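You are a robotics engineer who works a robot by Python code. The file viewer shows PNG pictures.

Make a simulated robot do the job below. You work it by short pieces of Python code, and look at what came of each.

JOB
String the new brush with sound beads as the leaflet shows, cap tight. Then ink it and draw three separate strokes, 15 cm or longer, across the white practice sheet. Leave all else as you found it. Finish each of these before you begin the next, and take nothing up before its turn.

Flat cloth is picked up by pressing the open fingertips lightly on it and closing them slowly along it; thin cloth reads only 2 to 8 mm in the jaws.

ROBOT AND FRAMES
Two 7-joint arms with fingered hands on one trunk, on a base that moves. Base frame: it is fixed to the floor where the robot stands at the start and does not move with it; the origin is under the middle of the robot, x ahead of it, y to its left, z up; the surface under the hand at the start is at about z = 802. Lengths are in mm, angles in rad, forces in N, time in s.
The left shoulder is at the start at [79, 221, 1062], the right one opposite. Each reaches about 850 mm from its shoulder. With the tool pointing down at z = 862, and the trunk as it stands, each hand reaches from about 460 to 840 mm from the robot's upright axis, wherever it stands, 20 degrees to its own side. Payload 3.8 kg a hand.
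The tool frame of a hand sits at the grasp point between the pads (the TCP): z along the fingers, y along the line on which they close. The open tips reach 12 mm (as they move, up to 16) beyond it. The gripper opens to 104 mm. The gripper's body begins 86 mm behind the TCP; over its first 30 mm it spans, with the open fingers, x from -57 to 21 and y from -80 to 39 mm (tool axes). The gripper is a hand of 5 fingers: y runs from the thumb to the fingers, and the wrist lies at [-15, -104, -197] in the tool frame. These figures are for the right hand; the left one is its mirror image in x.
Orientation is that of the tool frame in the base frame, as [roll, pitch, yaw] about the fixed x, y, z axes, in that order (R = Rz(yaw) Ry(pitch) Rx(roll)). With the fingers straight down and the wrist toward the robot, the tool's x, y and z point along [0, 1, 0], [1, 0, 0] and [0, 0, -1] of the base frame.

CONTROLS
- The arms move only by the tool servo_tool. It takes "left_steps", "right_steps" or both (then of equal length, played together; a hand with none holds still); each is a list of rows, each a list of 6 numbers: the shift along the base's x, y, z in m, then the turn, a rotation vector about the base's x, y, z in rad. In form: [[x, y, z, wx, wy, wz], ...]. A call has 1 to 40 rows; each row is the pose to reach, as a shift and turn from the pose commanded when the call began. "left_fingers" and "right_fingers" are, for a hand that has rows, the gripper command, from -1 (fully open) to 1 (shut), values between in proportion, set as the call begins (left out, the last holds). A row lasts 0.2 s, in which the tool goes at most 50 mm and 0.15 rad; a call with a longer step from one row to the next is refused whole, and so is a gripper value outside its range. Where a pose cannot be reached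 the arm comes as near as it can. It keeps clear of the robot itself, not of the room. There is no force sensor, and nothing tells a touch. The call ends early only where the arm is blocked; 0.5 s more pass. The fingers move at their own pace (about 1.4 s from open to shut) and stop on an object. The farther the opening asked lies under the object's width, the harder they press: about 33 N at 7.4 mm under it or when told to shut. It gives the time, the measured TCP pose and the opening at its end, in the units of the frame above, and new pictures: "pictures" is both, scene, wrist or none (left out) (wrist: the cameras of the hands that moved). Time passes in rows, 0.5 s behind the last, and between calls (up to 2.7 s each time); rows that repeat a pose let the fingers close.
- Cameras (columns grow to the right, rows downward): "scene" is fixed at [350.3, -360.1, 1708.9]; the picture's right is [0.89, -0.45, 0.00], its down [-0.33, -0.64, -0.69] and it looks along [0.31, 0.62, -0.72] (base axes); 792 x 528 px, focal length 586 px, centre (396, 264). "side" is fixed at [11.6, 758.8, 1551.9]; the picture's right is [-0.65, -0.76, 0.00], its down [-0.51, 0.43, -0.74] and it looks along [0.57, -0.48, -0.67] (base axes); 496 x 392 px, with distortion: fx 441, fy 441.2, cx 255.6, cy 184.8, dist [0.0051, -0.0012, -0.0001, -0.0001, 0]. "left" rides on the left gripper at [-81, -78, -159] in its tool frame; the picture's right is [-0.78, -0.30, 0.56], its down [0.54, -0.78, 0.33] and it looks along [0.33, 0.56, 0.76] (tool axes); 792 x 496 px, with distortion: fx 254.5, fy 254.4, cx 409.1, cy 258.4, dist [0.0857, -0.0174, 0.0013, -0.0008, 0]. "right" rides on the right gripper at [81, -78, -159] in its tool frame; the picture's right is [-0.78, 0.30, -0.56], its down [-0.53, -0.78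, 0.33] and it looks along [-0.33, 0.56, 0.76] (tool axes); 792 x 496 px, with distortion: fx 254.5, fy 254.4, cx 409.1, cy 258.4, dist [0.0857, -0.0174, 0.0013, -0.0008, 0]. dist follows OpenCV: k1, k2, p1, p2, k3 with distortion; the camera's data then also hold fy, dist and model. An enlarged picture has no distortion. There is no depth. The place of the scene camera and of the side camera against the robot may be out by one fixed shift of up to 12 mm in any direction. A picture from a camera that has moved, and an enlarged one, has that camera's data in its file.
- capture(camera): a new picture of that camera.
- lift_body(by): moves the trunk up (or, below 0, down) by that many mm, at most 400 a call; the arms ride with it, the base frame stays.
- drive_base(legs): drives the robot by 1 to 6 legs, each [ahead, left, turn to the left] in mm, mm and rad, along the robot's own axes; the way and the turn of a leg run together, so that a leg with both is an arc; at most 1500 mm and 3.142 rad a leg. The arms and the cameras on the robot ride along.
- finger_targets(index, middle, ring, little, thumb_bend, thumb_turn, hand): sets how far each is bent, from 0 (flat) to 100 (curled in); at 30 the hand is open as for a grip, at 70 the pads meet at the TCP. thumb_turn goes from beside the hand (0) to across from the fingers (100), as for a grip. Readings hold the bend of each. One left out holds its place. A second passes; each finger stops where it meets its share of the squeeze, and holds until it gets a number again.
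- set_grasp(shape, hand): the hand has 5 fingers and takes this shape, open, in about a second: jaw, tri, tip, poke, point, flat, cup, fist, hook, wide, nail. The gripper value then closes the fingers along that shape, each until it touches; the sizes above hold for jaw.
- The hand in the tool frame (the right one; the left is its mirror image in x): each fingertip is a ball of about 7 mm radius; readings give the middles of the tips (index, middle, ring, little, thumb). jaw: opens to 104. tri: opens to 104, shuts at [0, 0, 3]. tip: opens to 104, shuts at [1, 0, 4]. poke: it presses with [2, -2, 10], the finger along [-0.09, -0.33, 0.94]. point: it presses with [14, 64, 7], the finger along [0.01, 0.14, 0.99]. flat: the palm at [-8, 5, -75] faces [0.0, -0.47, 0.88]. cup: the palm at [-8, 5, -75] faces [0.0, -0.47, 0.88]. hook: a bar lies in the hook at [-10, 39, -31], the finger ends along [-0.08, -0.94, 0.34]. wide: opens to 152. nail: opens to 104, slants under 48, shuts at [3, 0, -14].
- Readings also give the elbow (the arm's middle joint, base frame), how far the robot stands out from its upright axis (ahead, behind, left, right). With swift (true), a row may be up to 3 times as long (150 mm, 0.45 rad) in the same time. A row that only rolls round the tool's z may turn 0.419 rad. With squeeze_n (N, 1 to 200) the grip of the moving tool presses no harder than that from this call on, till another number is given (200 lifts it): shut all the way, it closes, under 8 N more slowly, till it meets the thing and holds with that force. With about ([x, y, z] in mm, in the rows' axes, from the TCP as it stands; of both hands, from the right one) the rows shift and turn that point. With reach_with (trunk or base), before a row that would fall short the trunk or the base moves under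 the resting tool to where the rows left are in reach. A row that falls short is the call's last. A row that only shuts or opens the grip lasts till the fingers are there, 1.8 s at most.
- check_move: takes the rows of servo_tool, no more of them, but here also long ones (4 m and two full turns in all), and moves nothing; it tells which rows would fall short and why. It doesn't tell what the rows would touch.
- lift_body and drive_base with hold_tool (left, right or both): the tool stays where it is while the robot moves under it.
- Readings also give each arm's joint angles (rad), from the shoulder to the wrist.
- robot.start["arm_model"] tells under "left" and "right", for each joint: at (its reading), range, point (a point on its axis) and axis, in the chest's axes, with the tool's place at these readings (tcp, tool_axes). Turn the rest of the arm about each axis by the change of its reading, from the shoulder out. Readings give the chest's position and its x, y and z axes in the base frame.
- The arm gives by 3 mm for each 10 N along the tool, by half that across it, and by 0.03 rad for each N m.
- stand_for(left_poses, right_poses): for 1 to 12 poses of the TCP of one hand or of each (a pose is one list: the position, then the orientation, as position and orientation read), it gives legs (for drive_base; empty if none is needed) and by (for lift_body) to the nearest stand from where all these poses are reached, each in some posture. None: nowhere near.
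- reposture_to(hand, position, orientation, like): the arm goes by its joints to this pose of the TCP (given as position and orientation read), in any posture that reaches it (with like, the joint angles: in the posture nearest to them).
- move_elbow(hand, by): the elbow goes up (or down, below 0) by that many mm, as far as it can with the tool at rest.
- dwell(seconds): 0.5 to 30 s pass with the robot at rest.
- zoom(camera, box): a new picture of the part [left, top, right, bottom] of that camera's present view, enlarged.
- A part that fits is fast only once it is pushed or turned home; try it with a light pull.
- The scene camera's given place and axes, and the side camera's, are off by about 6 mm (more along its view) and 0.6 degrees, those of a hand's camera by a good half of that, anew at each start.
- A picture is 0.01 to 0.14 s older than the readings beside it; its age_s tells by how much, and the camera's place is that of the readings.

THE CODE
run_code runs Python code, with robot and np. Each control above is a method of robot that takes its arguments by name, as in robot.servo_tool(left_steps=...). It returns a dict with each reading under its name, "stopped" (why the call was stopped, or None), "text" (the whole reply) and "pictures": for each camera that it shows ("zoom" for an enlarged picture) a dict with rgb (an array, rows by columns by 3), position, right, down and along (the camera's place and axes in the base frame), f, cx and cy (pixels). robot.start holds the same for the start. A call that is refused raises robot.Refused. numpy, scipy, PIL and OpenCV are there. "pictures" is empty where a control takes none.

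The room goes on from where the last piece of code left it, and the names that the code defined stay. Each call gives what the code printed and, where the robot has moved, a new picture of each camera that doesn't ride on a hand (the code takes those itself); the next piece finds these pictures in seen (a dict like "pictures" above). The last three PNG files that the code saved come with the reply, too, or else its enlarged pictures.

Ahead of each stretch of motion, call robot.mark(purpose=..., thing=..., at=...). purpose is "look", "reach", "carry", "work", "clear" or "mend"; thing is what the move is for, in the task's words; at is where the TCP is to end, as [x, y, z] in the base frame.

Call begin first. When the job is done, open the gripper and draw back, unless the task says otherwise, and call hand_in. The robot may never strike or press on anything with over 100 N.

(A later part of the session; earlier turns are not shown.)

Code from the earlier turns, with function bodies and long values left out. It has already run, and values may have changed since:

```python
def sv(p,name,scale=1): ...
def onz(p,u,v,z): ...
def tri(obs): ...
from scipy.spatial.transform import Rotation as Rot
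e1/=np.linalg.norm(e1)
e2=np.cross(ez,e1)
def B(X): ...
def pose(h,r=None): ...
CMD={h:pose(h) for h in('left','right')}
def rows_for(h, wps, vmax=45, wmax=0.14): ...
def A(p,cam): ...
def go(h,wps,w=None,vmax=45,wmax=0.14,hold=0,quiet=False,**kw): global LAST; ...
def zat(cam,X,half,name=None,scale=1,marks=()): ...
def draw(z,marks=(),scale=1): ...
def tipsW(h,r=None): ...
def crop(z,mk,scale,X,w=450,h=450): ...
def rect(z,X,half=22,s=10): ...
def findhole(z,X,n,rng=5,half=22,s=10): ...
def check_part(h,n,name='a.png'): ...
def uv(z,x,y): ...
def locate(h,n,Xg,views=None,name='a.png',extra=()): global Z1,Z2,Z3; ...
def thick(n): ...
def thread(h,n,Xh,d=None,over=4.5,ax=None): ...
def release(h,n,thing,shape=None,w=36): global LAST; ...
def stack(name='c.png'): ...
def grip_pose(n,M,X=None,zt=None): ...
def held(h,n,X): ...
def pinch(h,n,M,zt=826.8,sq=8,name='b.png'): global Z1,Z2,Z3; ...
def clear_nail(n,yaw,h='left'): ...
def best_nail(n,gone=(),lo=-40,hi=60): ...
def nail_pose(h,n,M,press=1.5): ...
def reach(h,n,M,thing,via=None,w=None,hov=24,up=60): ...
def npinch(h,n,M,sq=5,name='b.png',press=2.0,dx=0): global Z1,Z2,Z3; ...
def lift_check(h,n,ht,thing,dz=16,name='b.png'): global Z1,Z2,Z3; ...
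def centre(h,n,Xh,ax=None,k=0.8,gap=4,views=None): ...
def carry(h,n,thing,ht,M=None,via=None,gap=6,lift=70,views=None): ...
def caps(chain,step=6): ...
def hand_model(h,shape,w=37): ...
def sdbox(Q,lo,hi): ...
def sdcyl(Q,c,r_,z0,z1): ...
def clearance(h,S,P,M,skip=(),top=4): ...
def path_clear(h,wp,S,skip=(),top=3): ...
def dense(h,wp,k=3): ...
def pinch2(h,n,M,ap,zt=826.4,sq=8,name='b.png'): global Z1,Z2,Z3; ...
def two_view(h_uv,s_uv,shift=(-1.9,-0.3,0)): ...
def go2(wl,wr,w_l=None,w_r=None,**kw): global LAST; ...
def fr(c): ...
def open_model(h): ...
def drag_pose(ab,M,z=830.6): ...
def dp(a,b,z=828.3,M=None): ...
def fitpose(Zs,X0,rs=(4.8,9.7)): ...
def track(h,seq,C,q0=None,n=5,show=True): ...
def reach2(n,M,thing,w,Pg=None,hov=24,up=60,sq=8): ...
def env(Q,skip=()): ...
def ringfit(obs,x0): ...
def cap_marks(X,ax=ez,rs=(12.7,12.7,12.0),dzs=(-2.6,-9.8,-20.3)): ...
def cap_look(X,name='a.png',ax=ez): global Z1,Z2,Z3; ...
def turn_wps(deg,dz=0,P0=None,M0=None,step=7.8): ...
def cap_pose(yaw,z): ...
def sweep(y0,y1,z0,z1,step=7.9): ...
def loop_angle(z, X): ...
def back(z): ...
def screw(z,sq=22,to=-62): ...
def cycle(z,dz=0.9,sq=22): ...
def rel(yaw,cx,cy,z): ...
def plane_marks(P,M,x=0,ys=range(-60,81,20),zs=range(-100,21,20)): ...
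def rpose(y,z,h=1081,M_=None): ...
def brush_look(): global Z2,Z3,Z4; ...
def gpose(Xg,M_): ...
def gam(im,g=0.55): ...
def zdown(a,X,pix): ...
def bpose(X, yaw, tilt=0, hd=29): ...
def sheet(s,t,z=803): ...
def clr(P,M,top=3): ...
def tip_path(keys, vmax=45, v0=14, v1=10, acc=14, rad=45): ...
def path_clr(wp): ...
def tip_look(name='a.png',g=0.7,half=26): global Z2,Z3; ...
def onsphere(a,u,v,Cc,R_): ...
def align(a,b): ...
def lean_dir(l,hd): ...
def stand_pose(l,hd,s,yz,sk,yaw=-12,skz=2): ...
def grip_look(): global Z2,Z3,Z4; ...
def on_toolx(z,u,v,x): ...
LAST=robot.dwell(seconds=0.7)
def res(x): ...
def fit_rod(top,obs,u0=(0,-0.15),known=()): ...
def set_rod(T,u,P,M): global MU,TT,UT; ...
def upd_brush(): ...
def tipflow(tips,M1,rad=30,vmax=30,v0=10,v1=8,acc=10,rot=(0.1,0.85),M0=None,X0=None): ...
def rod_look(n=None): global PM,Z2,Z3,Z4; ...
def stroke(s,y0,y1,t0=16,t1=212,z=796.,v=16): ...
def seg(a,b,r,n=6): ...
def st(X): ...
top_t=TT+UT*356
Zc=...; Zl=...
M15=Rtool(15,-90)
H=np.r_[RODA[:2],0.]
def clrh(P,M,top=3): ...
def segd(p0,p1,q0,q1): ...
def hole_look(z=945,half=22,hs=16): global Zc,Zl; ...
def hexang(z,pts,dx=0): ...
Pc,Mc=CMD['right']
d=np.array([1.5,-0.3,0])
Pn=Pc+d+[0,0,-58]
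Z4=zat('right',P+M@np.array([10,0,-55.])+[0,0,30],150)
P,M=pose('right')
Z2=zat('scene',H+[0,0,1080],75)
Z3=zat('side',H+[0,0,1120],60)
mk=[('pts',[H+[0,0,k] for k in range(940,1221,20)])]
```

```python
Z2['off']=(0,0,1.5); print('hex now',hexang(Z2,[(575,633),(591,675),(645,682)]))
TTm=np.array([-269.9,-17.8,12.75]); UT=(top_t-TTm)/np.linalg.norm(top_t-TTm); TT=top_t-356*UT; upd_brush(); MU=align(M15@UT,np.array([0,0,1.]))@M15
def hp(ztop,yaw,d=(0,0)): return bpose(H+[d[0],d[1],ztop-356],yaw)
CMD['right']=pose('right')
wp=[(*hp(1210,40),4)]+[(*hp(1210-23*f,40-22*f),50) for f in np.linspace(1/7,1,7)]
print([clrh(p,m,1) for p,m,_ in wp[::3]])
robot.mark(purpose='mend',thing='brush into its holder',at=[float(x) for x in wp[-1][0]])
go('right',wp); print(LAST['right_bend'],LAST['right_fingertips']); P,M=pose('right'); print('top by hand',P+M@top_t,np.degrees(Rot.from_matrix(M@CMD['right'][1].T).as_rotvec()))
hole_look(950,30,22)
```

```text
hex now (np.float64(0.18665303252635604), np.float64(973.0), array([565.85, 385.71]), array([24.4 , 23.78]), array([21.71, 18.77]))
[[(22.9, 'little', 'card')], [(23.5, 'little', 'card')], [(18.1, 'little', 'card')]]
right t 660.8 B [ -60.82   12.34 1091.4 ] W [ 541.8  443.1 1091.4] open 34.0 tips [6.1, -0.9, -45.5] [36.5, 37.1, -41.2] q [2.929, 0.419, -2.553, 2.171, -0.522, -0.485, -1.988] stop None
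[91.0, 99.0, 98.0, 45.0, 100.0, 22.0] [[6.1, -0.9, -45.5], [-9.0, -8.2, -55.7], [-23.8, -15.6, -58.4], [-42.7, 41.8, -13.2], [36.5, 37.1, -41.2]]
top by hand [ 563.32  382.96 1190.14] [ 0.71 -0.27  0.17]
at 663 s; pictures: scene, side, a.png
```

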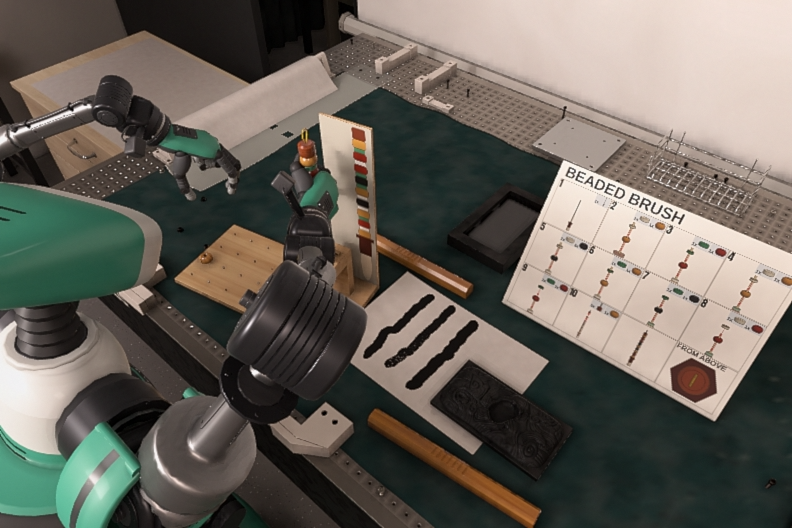

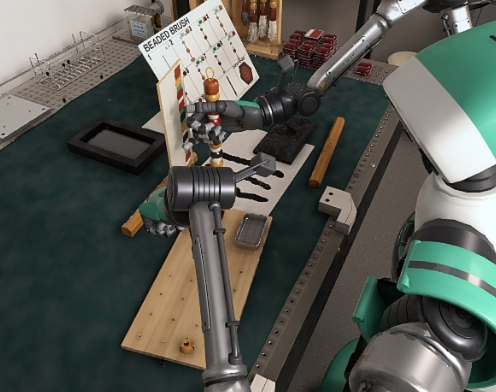

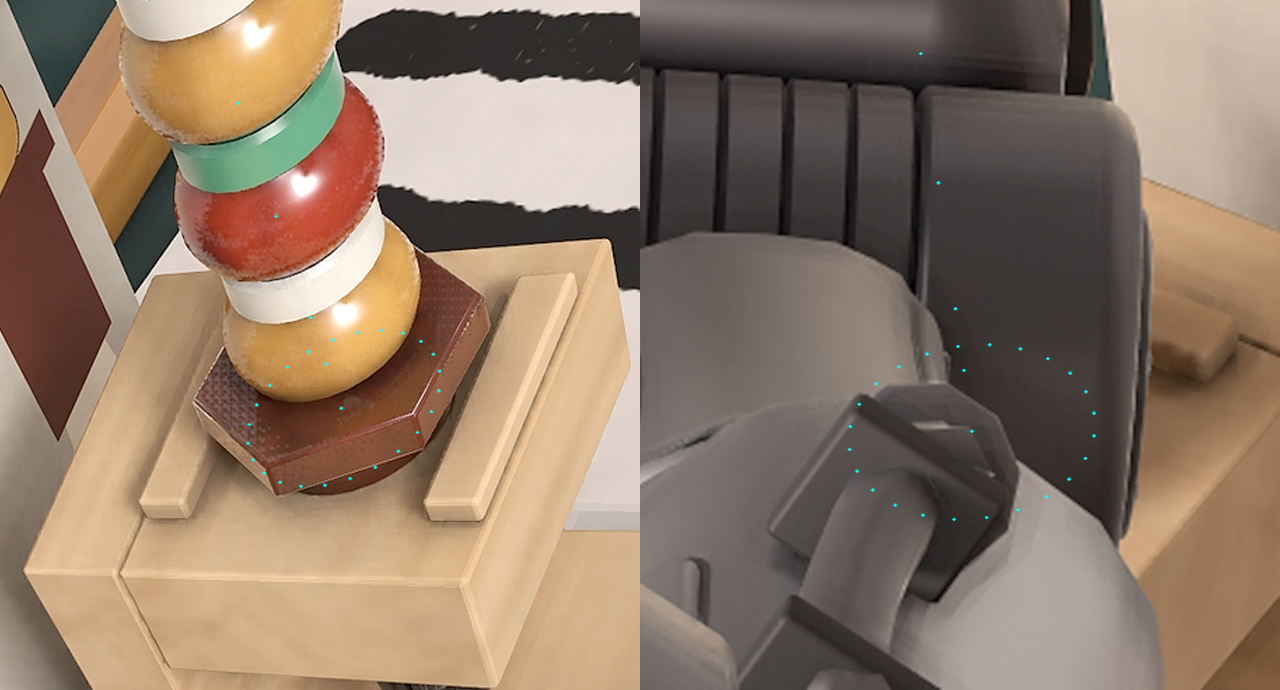

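```python
hx=hexang(Zl,[(193,405),(266,466),(415,413),(483,302)],8); print(hx, LAST['right_elbow'])
if abs(hx[3].mean())<9:
    wp=[(*hp(1187-8*f,18,(1.0,1.0)),50) for f in (0.4,0.75,1)]
    robot.mark(purpose='carry',thing='brush into its holder',at=[float(x) for x in wp[-1][0]])
    go('right',wp); print(LAST['right_bend'],LAST['right_fingertips']); P,M=pose('right'); print('top by hand',P+M@top_t,np.degrees(Rot.from_matrix(M@CMD['right'][1].T).as_rotvec()))
    Zl=zat('left',H+[0,0,940],50); Zl['off']=(0,0,1.4); sv(gam(draw(Zl,[],1.4),0.8),'a.png')
```

```text
(np.float64(0.38445802486235714), np.float64(948.5), array([565.77, 385.29]), array([ 0.66, -0.06, -3.82]), array([19.88, 21.06, 18.95])) [416.7, -37.8, 1297.1]
right t 664.9 B [ -60.22   13.39 1084.4 ] W [ 543.   443.2 1084.4] open 34.1 tips [6.1, -0.9, -45.5] [37.8, 35.6, -40.7] q [2.875, 0.461, -2.515, 2.169, -0.466, -0.469, -2.107] stop None
[91.0, 99.0, 97.0, 45.0, 99.0, 21.0] [[6.1, -0.9, -45.5], [-8.8, -7.8, -57.5], [-25.3, -14.1, -59.1], [-42.7, 41.8, -13.2], [37.8, 35.6, -40.7]]
top by hand [ 564.06  383.75 1183.66] [ 0.28 -0.45  0.05]
at 666 s; pictures: scene, side, a.png
```

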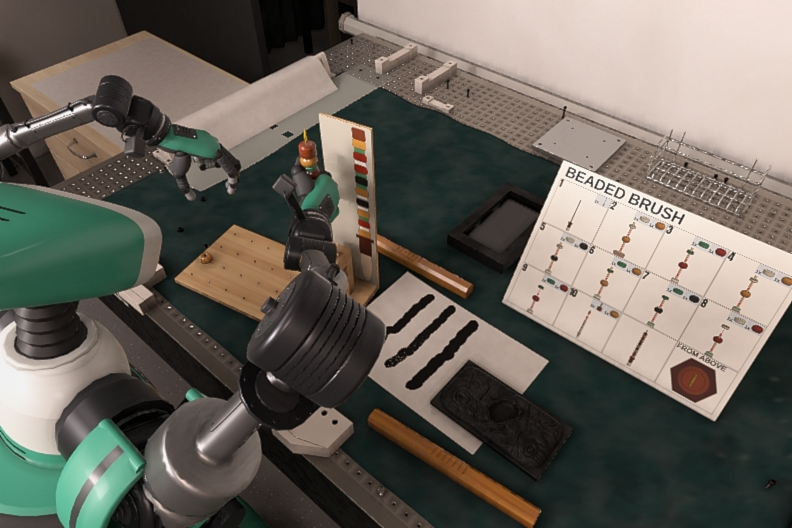

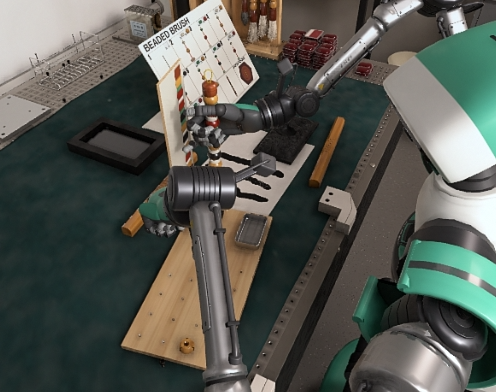

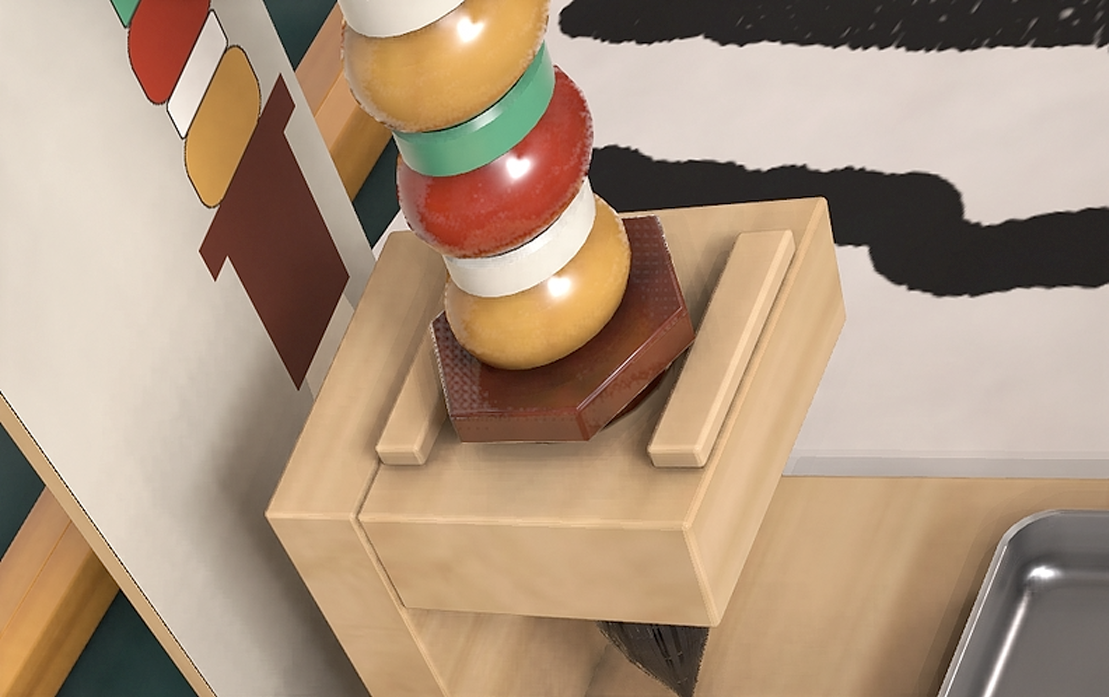

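```python
print(hexang(Zl,[(433,322),(449,415),(580,409),(684,308),(657,217)],8))
Zl=zat('left',H+[0,0,940],50); Zl['off']=(0,0,1.4); sv(gam(draw(Zl,[],1.4),0.8),'a.png')
al=A(Zl,'left'); print([B(onz(al,(x-8)/1.4,y/1.4,941)).round(1) for x,y in ((418,445),(651,446))])
```

```text
(np.float64(0.2757996041346677), np.float64(947.0), array([566.21, 385.78]), array([-25.67, -22.27, -22.52, -23.96]), array([20.66, 21.13, 20.09, 20.03]))
[array([-19.8,  18. , 941. ]), array([-20. , -20.3, 941. ])]
at 670 s; pictures: a.png
```

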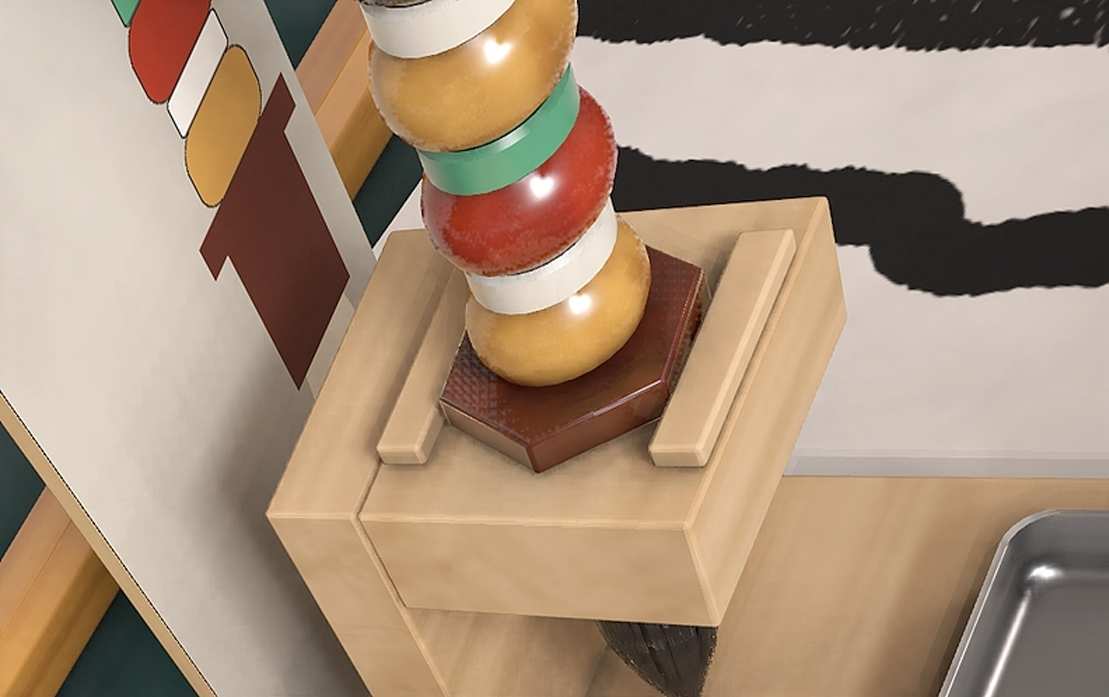

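```python
P,M=CMD['right']
for nm,q,r_ in (('itip',(6,38,4),7),('ipip',(6,50,-32),10),('rtip',(-28,40,0),7),('rpip',(-28,48,-38),10)):
    print(nm,(B(P+M@np.array(q,float))+[0,r_,0]).round())
robot.mark(purpose='clear',thing='brush in its holder',at=[float(x) for x in P])
LAST=robot.finger_targets(hand='right',index=46,middle=46,ring=46,thumb_bend=30,thumb_turn=45)
print(LAST['right_bend'],LAST['right_fingertips'],LAST['stopped']); print([B(x).round() for x in tipsW('right')])
Z3=zat('side',H+[0,0,1100],62); sv(gam(draw(Z3,[('pts',[H+[0,0,k] for k in range(940,1181,20)])],2),0.8),'b.png')
P,M=pose('right'); Z4=zat('right',P+M@np.array([10,0,-45.]),190); sv(Z4['rgb'],'c.png')
```

```text
itip [ -56.   61. 1087.]
ipip [ -20.   65. 1098.]
rtip [ -42.   62. 1056.]
rpip [  -5.   62. 1067.]
[78.0, 80.0, 80.0, 45.0, 33.0, 40.0] [[7.8, 9.6, -23.8], [-10.1, 2.4, -24.2], [-25.2, -3.5, -25.4], [-42.7, 41.8, -13.2], [78.5, -48.5, -26.3]] None
[array([ -38.,   17., 1099.]), array([ -35.,   10., 1081.]), array([ -31.,    4., 1066.]), array([ -25.,   51., 1050.]), array([ -72.,  -40., 1162.])]
at 672 s; pictures: scene, side, b.png, c.png
```

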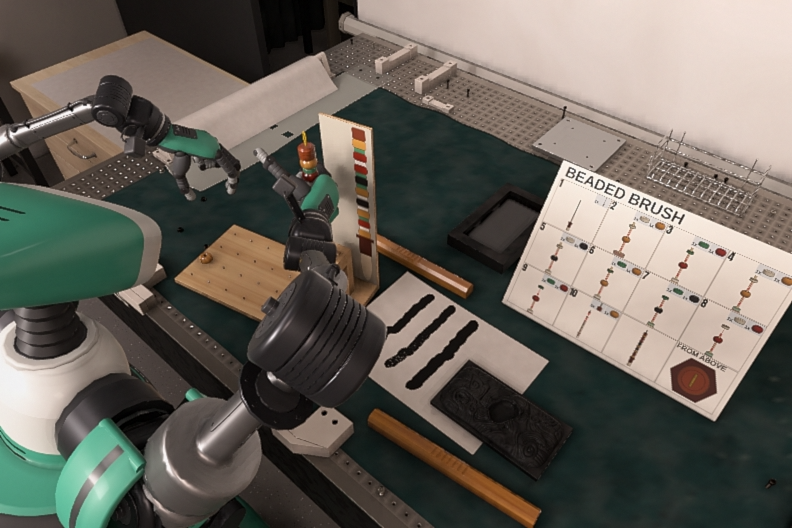

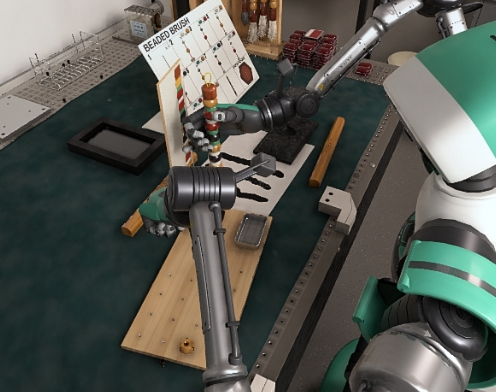

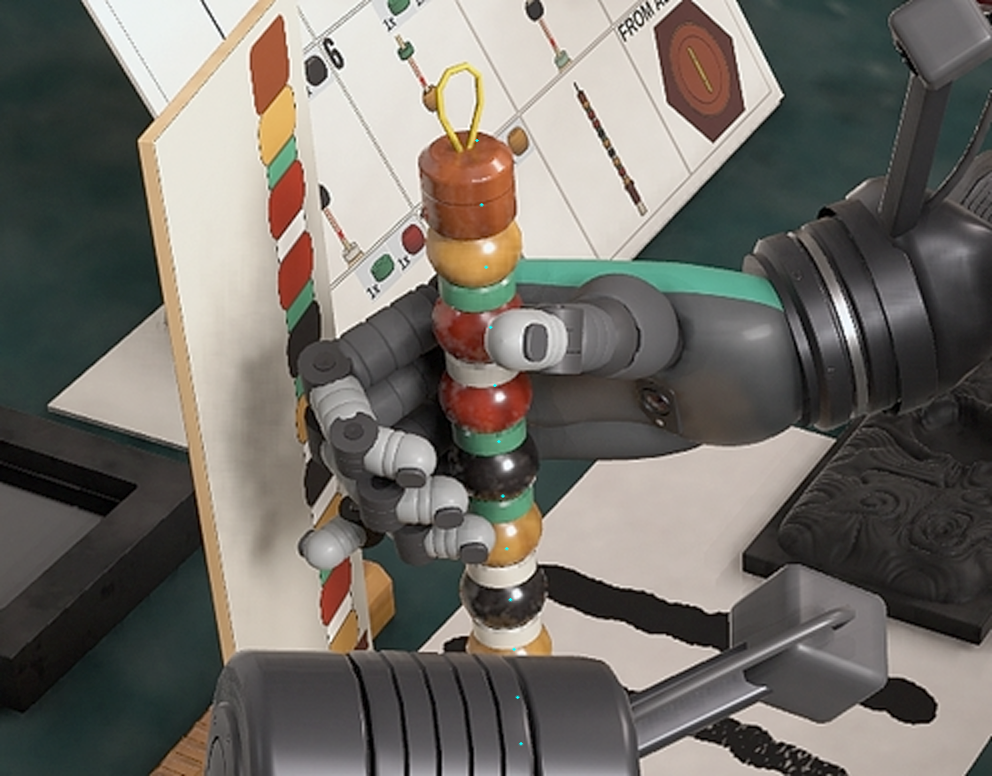

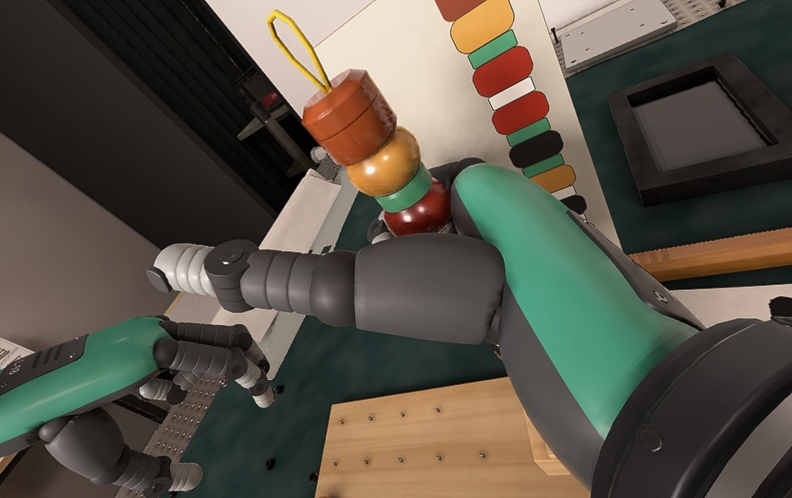

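```python
r=robot.capture(camera='side'); print([k for k in r if k!='pictures'][:30]); print(r.get('right_bend'),r.get('right_fingertips'))
Z3=zat('side',H+[0,0,1100],50); sv(gam(draw(Z3,[],2),0.8),'b.png'); print(LAST['text'])
```

```text
['stopped', 'text', 'taken']
None None
clock: 671.9
left_position: [420.2, 552.5, 1029.3]
left_orientation: [-3.141, 0.0, 1.481]
left_opening: 55.1
left_shape: tri
left_bend: [48.0, 49.0, 95.0, 96.0, 49.0, 100.0]
left_fingertips: [[-9.4, 35.0, 5.0], [8.7, 34.2, 3.6], [25.0, -6.7, -55.3], [36.9, -7.7, -62.0], [-0.2, -35.9, 3.3]]
left_joint angles: [2.185, 1.384, -1.417, 2.215, 1.695, -1.344, 0.414]
left_elbow: [42.3, 703.9, 1102.2]
right_position: [543.6, 444.1, 1084.0]
right_orientation: [2.849, -1.286, 2.178]
right_opening: 77.7
right_shape: fingers
right_bend: [78.0, 80.0, 80.0, 45.0, 33.0, 40.0]
right_fingertips: [[7.8, 9.6, -23.8], [-10.1, 2.4, -24.2], [-25.2, -3.5, -25.4], [-42.7, 41.8, -13.2], [78.5, -48.5, -26.3]]
right_joint angles: [2.869, 0.463, -2.513, 2.168, -0.468, -0.475, -2.103]
right_elbow: [430.0, -43.9, 1288.2]
trunk travel left (down, up): [-152.0, 304.0]
robot x, y, heading: [87.8, 178.7, 0.389]
stands out: [574.0, 373.0, 571.0, 404.0]
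chest position: [126.9, 194.3, 1075.7]
chest axes: [[0.899, 0.3671, -0.2389], [-0.378, 0.9258, 0.0], [0.2211, 0.0903, 0.9711]]
at 672 s; pictures: b.png
```

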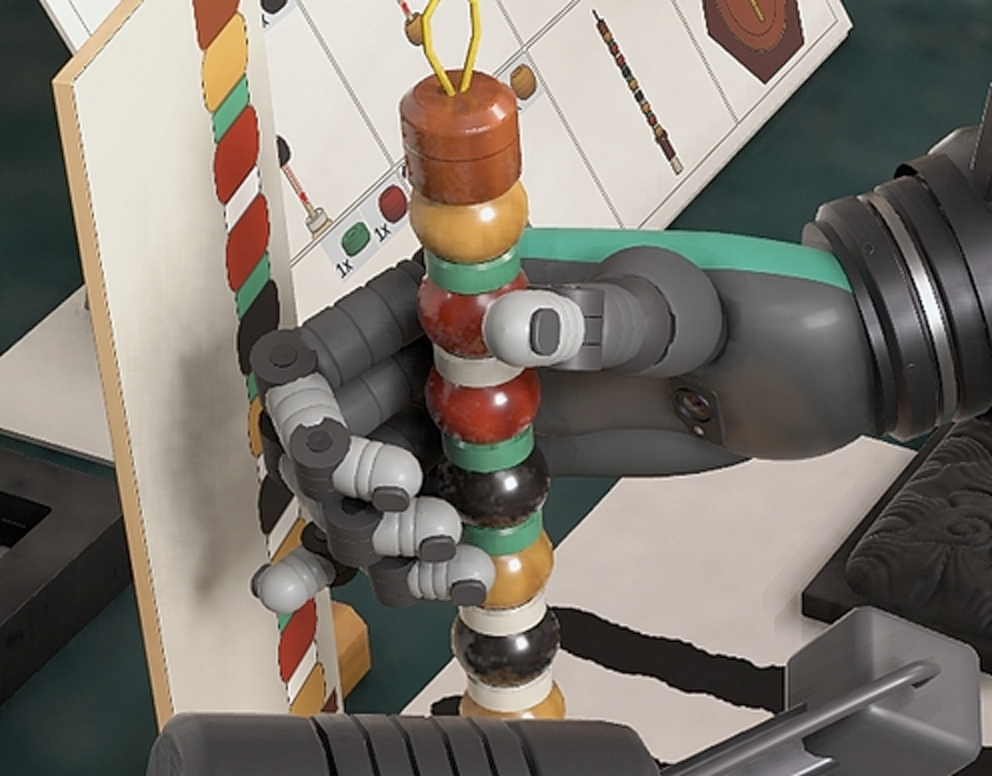

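```python
LAST=robot.finger_targets(hand='right',index=46,middle=46,ring=46)
print(LAST['right_bend'],LAST['right_fingertips'],LAST['stopped']); print([B(x).round() for x in tipsW('right')])
Z3=zat('side',H+[0,0,1100],50); sv(gam(draw(Z3,[],2),0.8),'b.png')
```

```text
[71.0, 55.0, 55.0, 45.0, 33.0, 44.0] [[6.9, 17.6, -8.6], [-11.2, 29.8, -2.3], [-27.2, 28.1, -5.8], [-41.8, 41.6, -13.4], [77.2, -53.5, -25.9]] None
[array([ -50.,   29., 1094.]), array([ -47.,   42., 1076.]), array([ -40.,   40., 1062.]), array([ -25.,   50., 1051.]), array([ -73.,  -44., 1161.])]
at 673 s; pictures: scene, side, b.png
```

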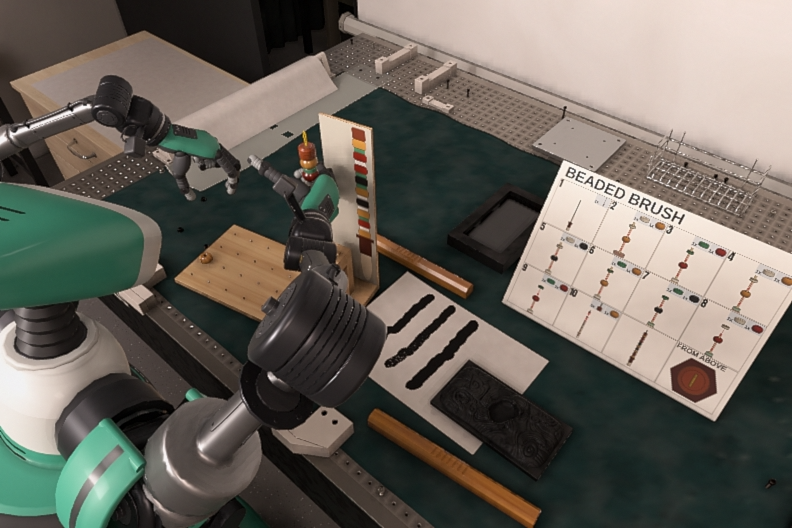

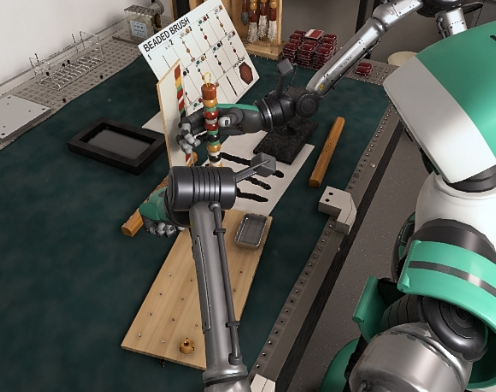

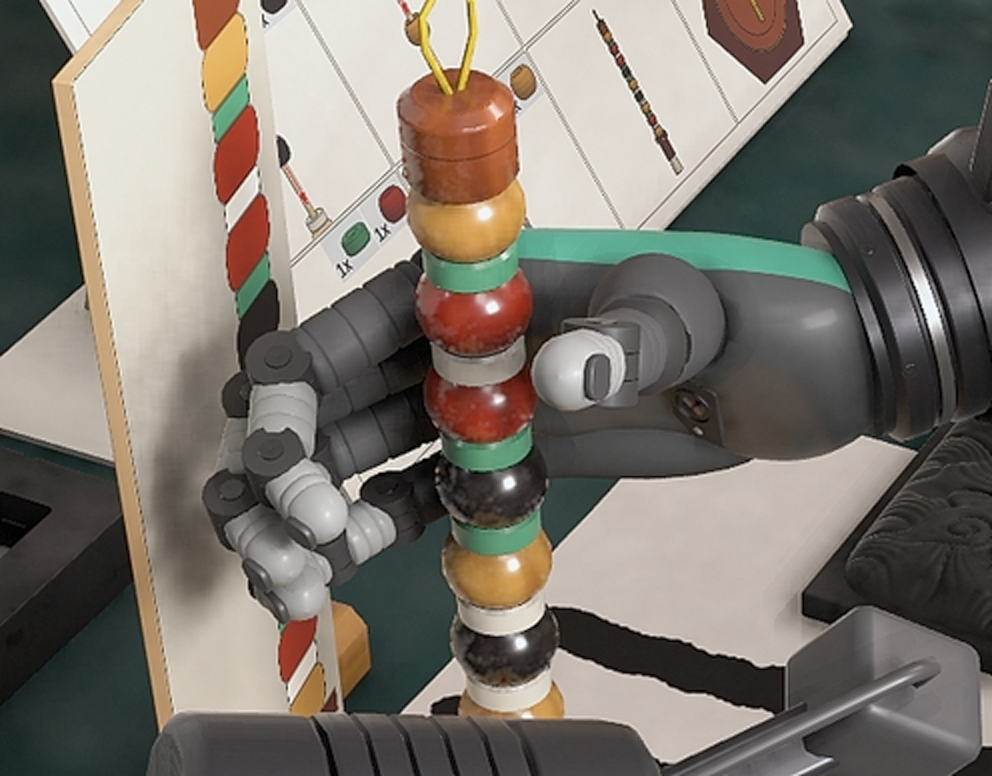

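```python
Pc,Mc=CMD['right']; ea=np.r_[e1[:2],0]; eb=np.r_[e2[:2],0]
w1=[(Pc+ea*d+eb*b_,Mc,50) for d,b_ in ((7,1.5),(22,3),(45,3),(72,3),(100,1),(122,-8))]
P2=Pc+ea*185-eb*65+[0,0,25]
w2=[(Pc+ea*d+eb*b_+[0,0,z_],Mc,50) for d,b_,z_ in ((138,-22,5),(156,-40,13),(172,-54,20),(182,-62,24),(185,-65,25))]
r=robot.check_move(right_steps=rows_for('right',w1+w2)); print(r['text'])
if 'every row is in reach' in r['text']:
    robot.mark(purpose='clear',thing='brush in its holder',at=[float(x) for x in P2])
    r=go('right',w1); print(LAST['right_bend'],[B(x).round() for x in tipsW('right')])
    if not r['stopped']: go('right',w2,w=104,squeeze_n=200); print(LAST['right_bend'],LAST['right_shape'],LAST['right_opening'],LAST['right_elbow'])
    Z2=zat('scene',H+[0,0,1020],105); sv(gam(draw(Z2,[],1.5),0.8),'a.png')
    Z3=zat('side',H+[0,0,1100],62); sv(gam(draw(Z3,[('pts',[H+[0,0,k] for k in range(940,1181,20)])],2),0.8),'b.png')
    sv(gam(robot.capture(camera='left')['pictures']['left']['rgb'],0.8),'c.png',1.4)
```

```text
every row is in reach
right fingertips at the last pose, as now bent (base frame): [[612.0, 255.0, 1118.0], [624.0, 261.0, 1101.0], [627.0, 254.0, 1086.0], [644.0, 247.0, 1075.0], [538.0, 232.0, 1185.0]]
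right t 675.4 B [  59.71    5.28 1082.9 ] W [ 604.3  339.8 1082.9] open 104.9 tips [6.3, 38.0, 4.3] [77.2, -53.5, -25.9] q [2.74, 1.044, -2.44, 2.168, -0.579, -0.089, -2.443] stop None
[46.0, 46.0, 46.0, 45.0, 33.0, 44.0] [array([  64.,   43., 1091.]), array([  70.,   43., 1074.]), array([  78.,   42., 1061.]), array([  95.,   41., 1050.]), array([  47.,  -53., 1160.])]
right t 677.0 B [ 122.99  -51.48 1107.5 ] W [ 593.4  255.5 1107.5] open 97.1 tips [5.9, 56.6, 3.7] [0.2, -58.6, 1.5] q [2.789, 1.487, -2.318, 2.264, -1.119, 0.304, -2.058] stop None
[31.0, 30.0, 30.0, 30.0, 34.0, 97.0] jaw 97.1 [392.8, -248.9, 1090.1]
at 682 s; pictures: scene, side, a.png, b.png, c.png
```

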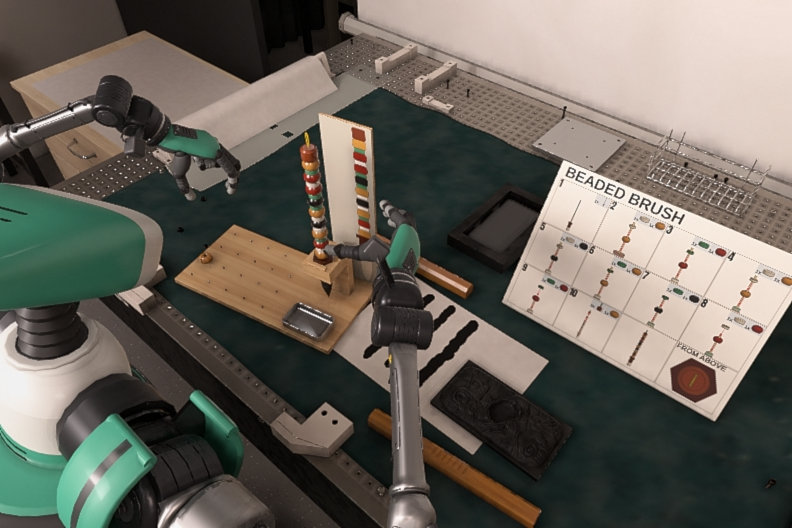

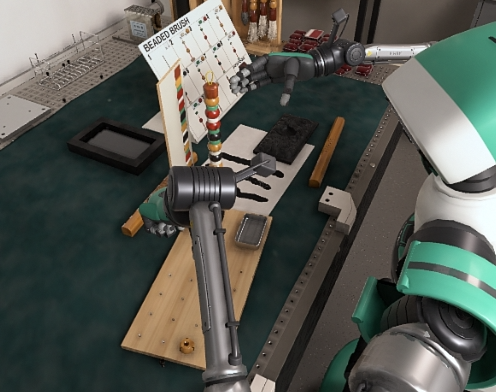

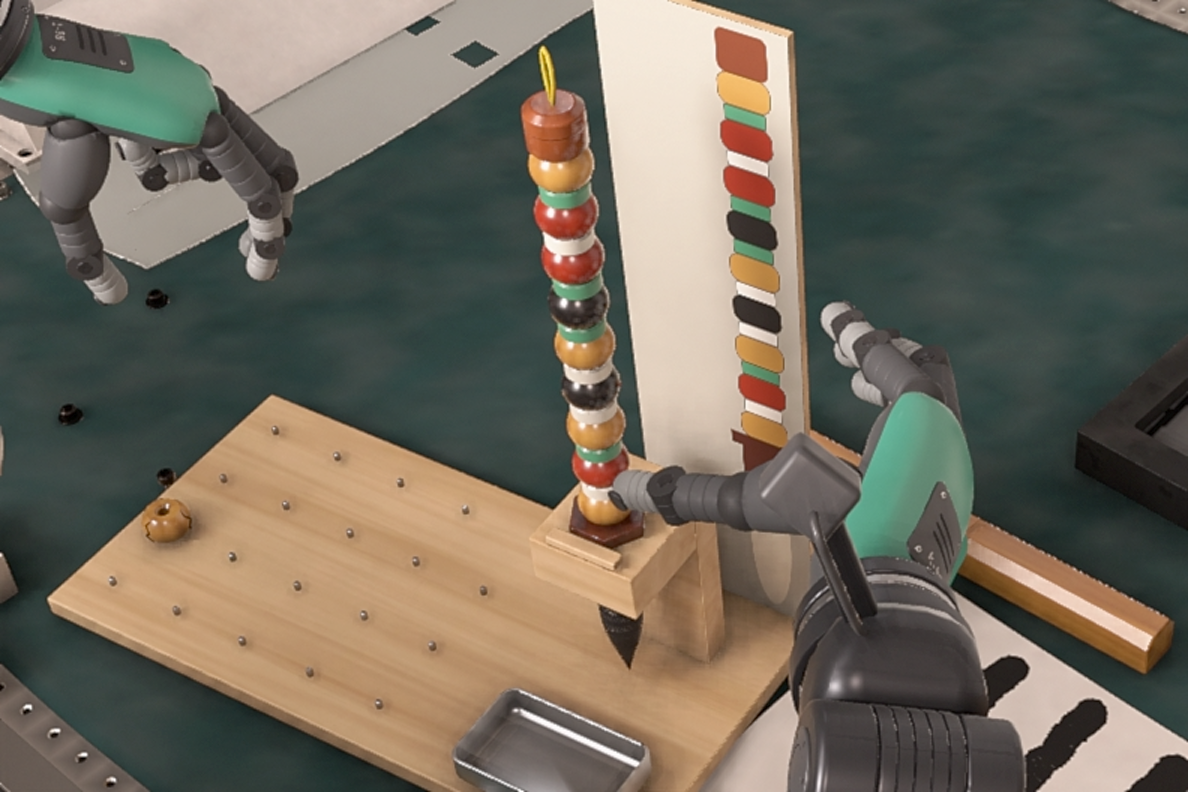

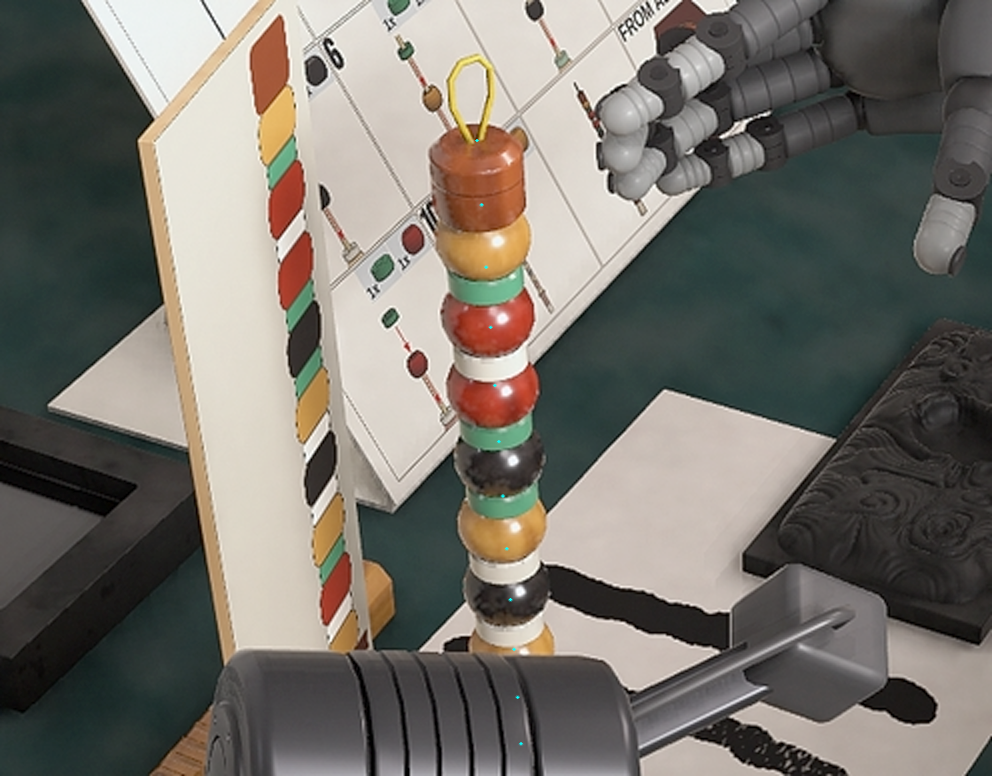

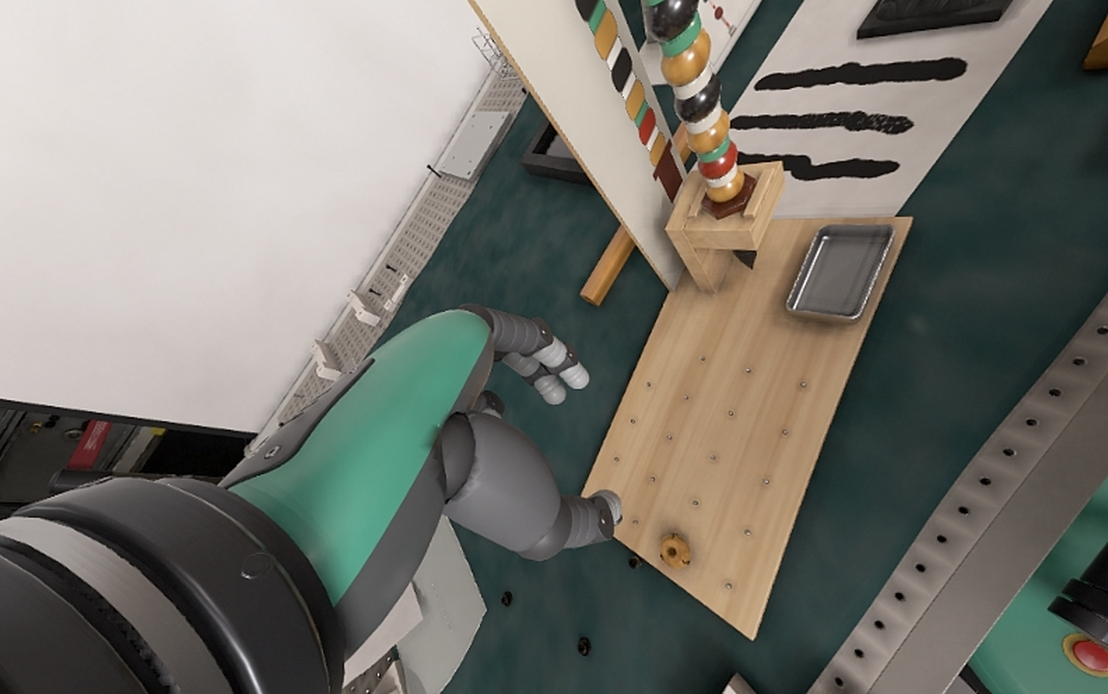

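```python
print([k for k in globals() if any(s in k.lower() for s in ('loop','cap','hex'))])
s0=robot.start['pictures']['scene']['rgb']; s1=robot.capture(camera='scene')['pictures']['scene']['rgb']
sv(gam(np.vstack([s0[60:],s1[60:]]),0.8),'a.png',1.3)
Z2=zat('scene',H+[0,0,1175],18); Z3=zat('side',H+[0,0,1175],18)
mk=[('pts',[H+[0,0,1180]])]
sv(gam(np.hstack([crop(Z2,mk,1.2,H+[0,0,1175],500,620),crop(Z3,mk,1.6,H+[0,0,1175],500,620)]),0.8),'b.png')
d0=robot.start['pictures']['side']['rgb']; d1=robot.capture(camera='side')['pictures']['side']['rgb']
sv(gam(np.hstack([d0,d1]),0.8),'c.png',1.4)
```

```text
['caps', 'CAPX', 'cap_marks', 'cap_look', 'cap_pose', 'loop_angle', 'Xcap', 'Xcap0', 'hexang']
at 688 s; pictures: a.png, b.png, c.png
```

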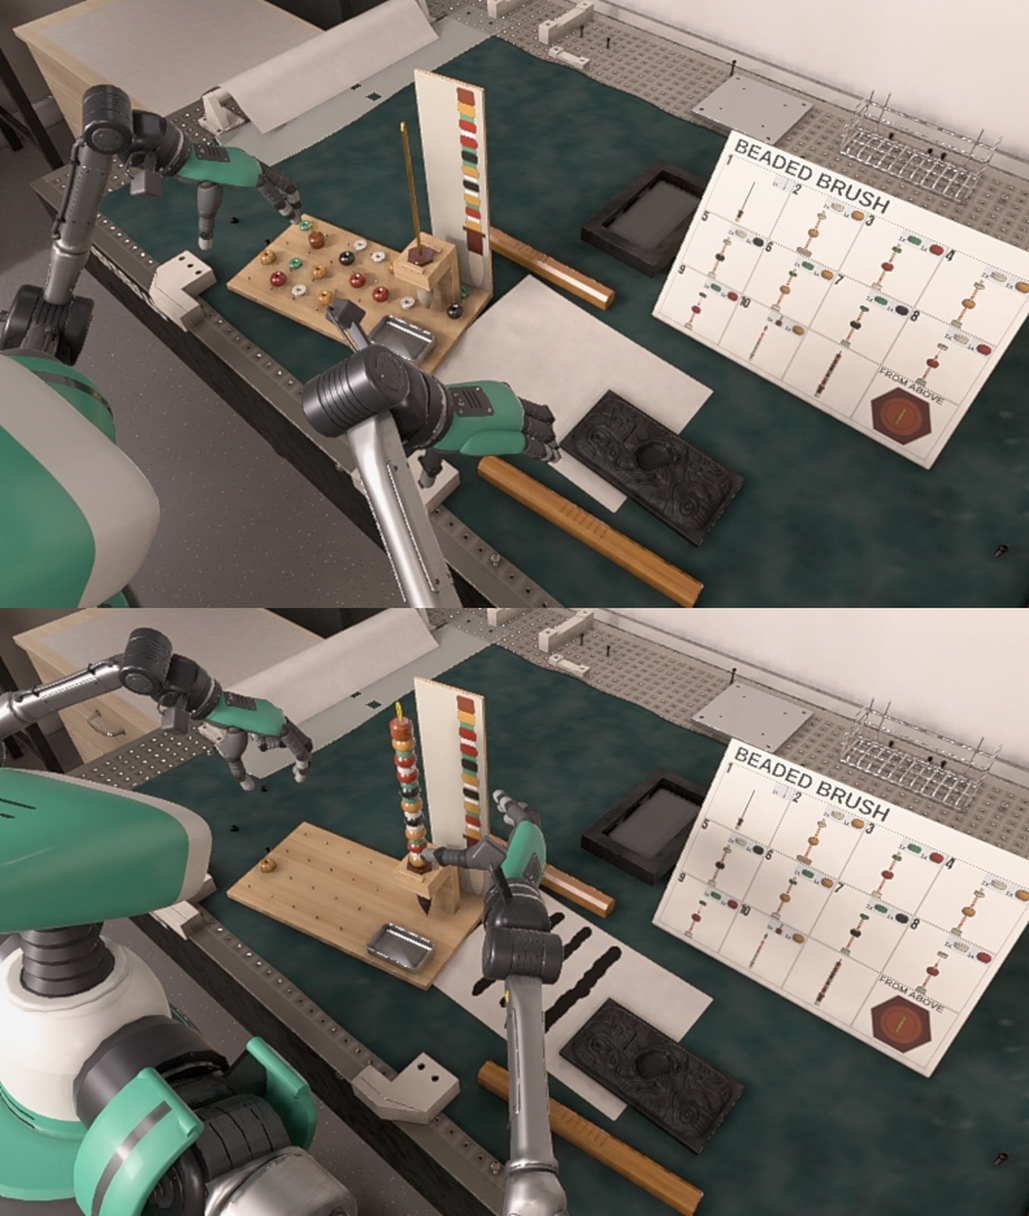

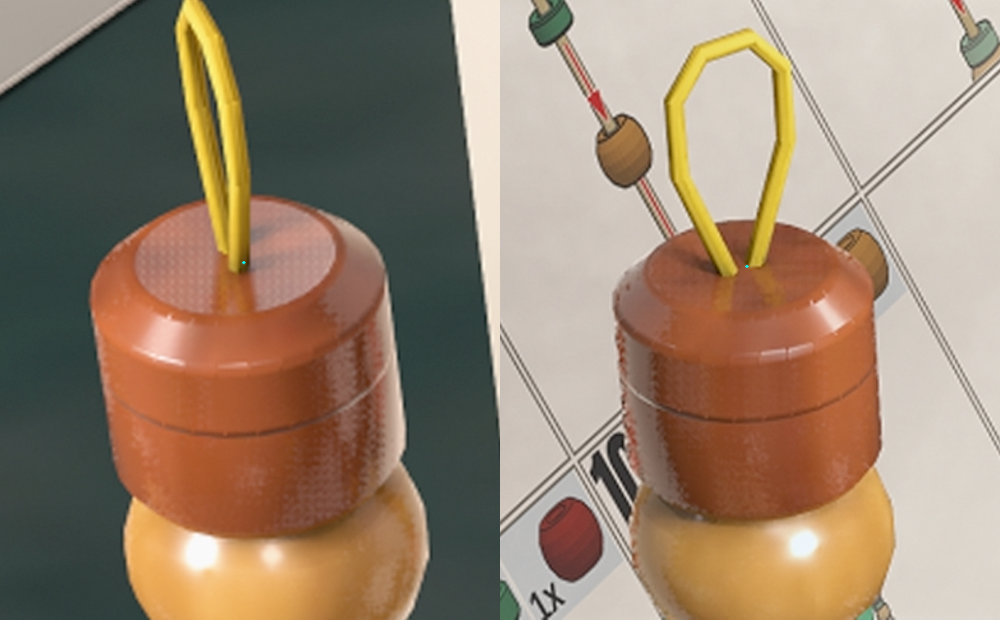

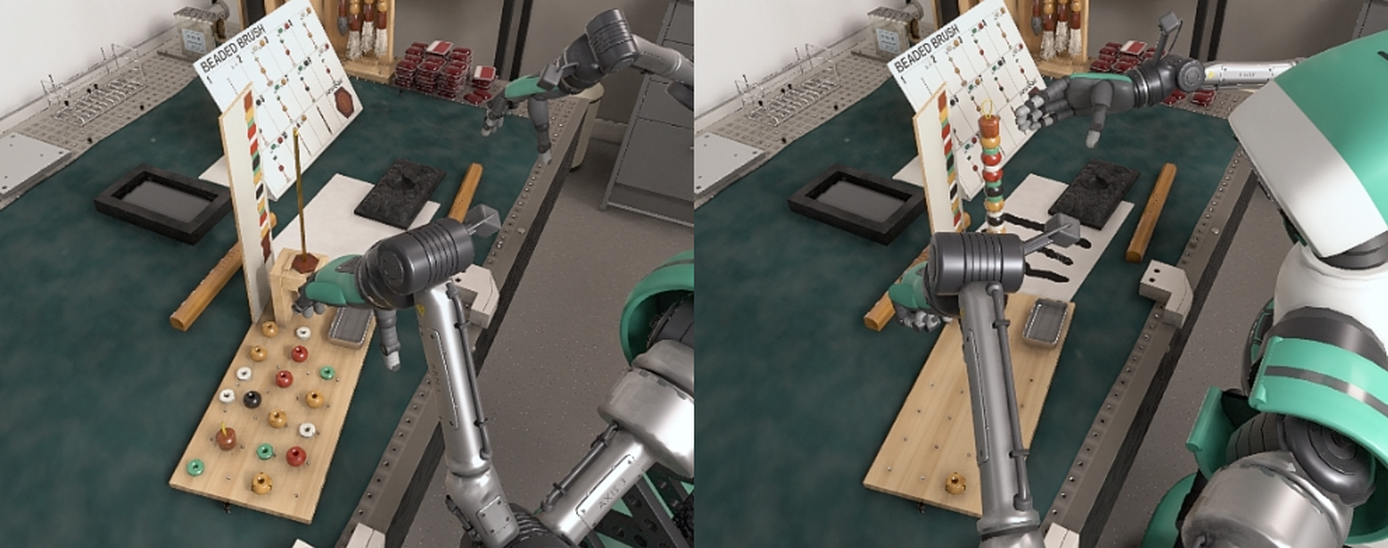

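```python
print(tri([uv(Z2,236,262),uv(Z3,745-500,270)]))
Zl=zat('left',sheet(140,120),70); sv(Zl['rgb'],'a.png',1.3)
Zh=zat('left',H+[0,0,900],70); sv(gam(Zh['rgb'],0.8),'b.png',1.2)
print(LAST['left_opening'],LAST['right_opening'],[B(x).round() for x in tipsW('right')],[B(x).round() for x in tipsW('left')])
```

```text
(array([ 565.51,  386.15, 1179.95]), [0.06, 0.06])
55.1 97.1 [array([ 133.,    4., 1117.]), array([ 138.,    7., 1101.]), array([ 147.,    6., 1085.]), array([ 168.,   -3., 1077.]), array([ 106., -107., 1102.])] [array([-190.,   -5., 1024.]), array([-205.,    6., 1026.]), array([-243.,  -15., 1085.]), array([-253.,   -8., 1092.]), array([-242.,  -54., 1026.])]
at 692 s; pictures: a.png, b.png
```

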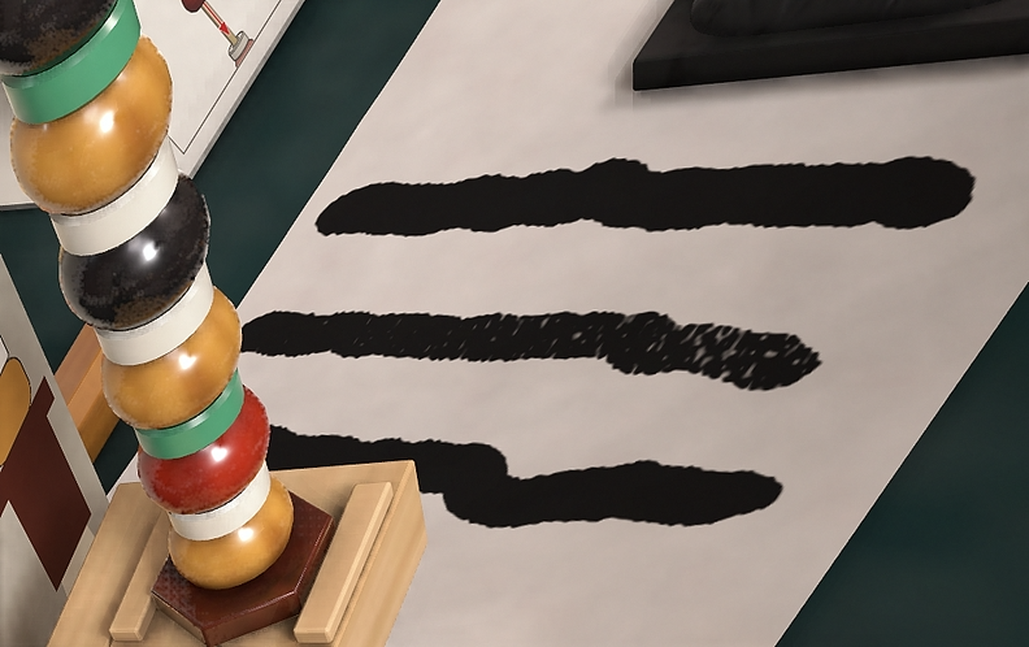

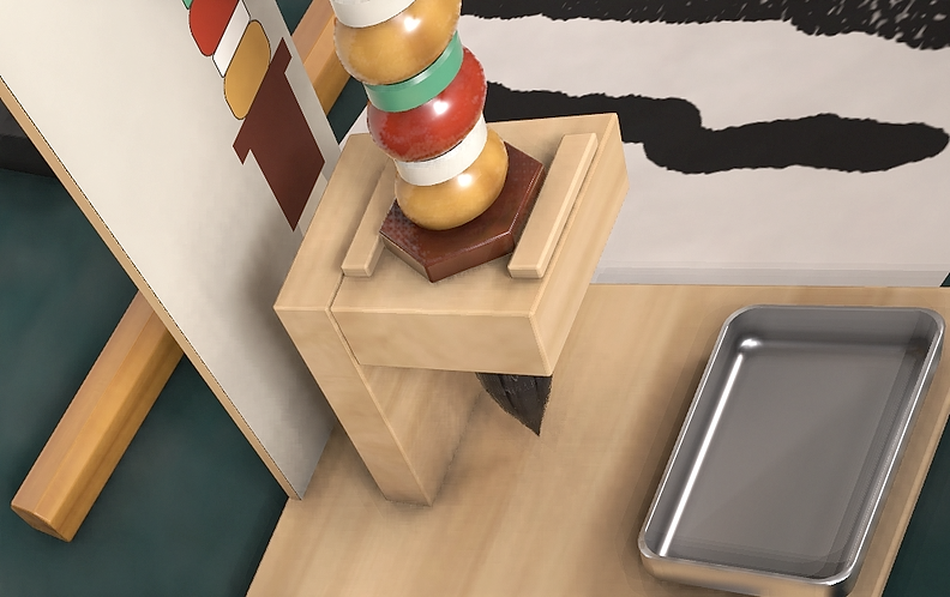

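Request:
hand_in()

```text
Handed in.
```

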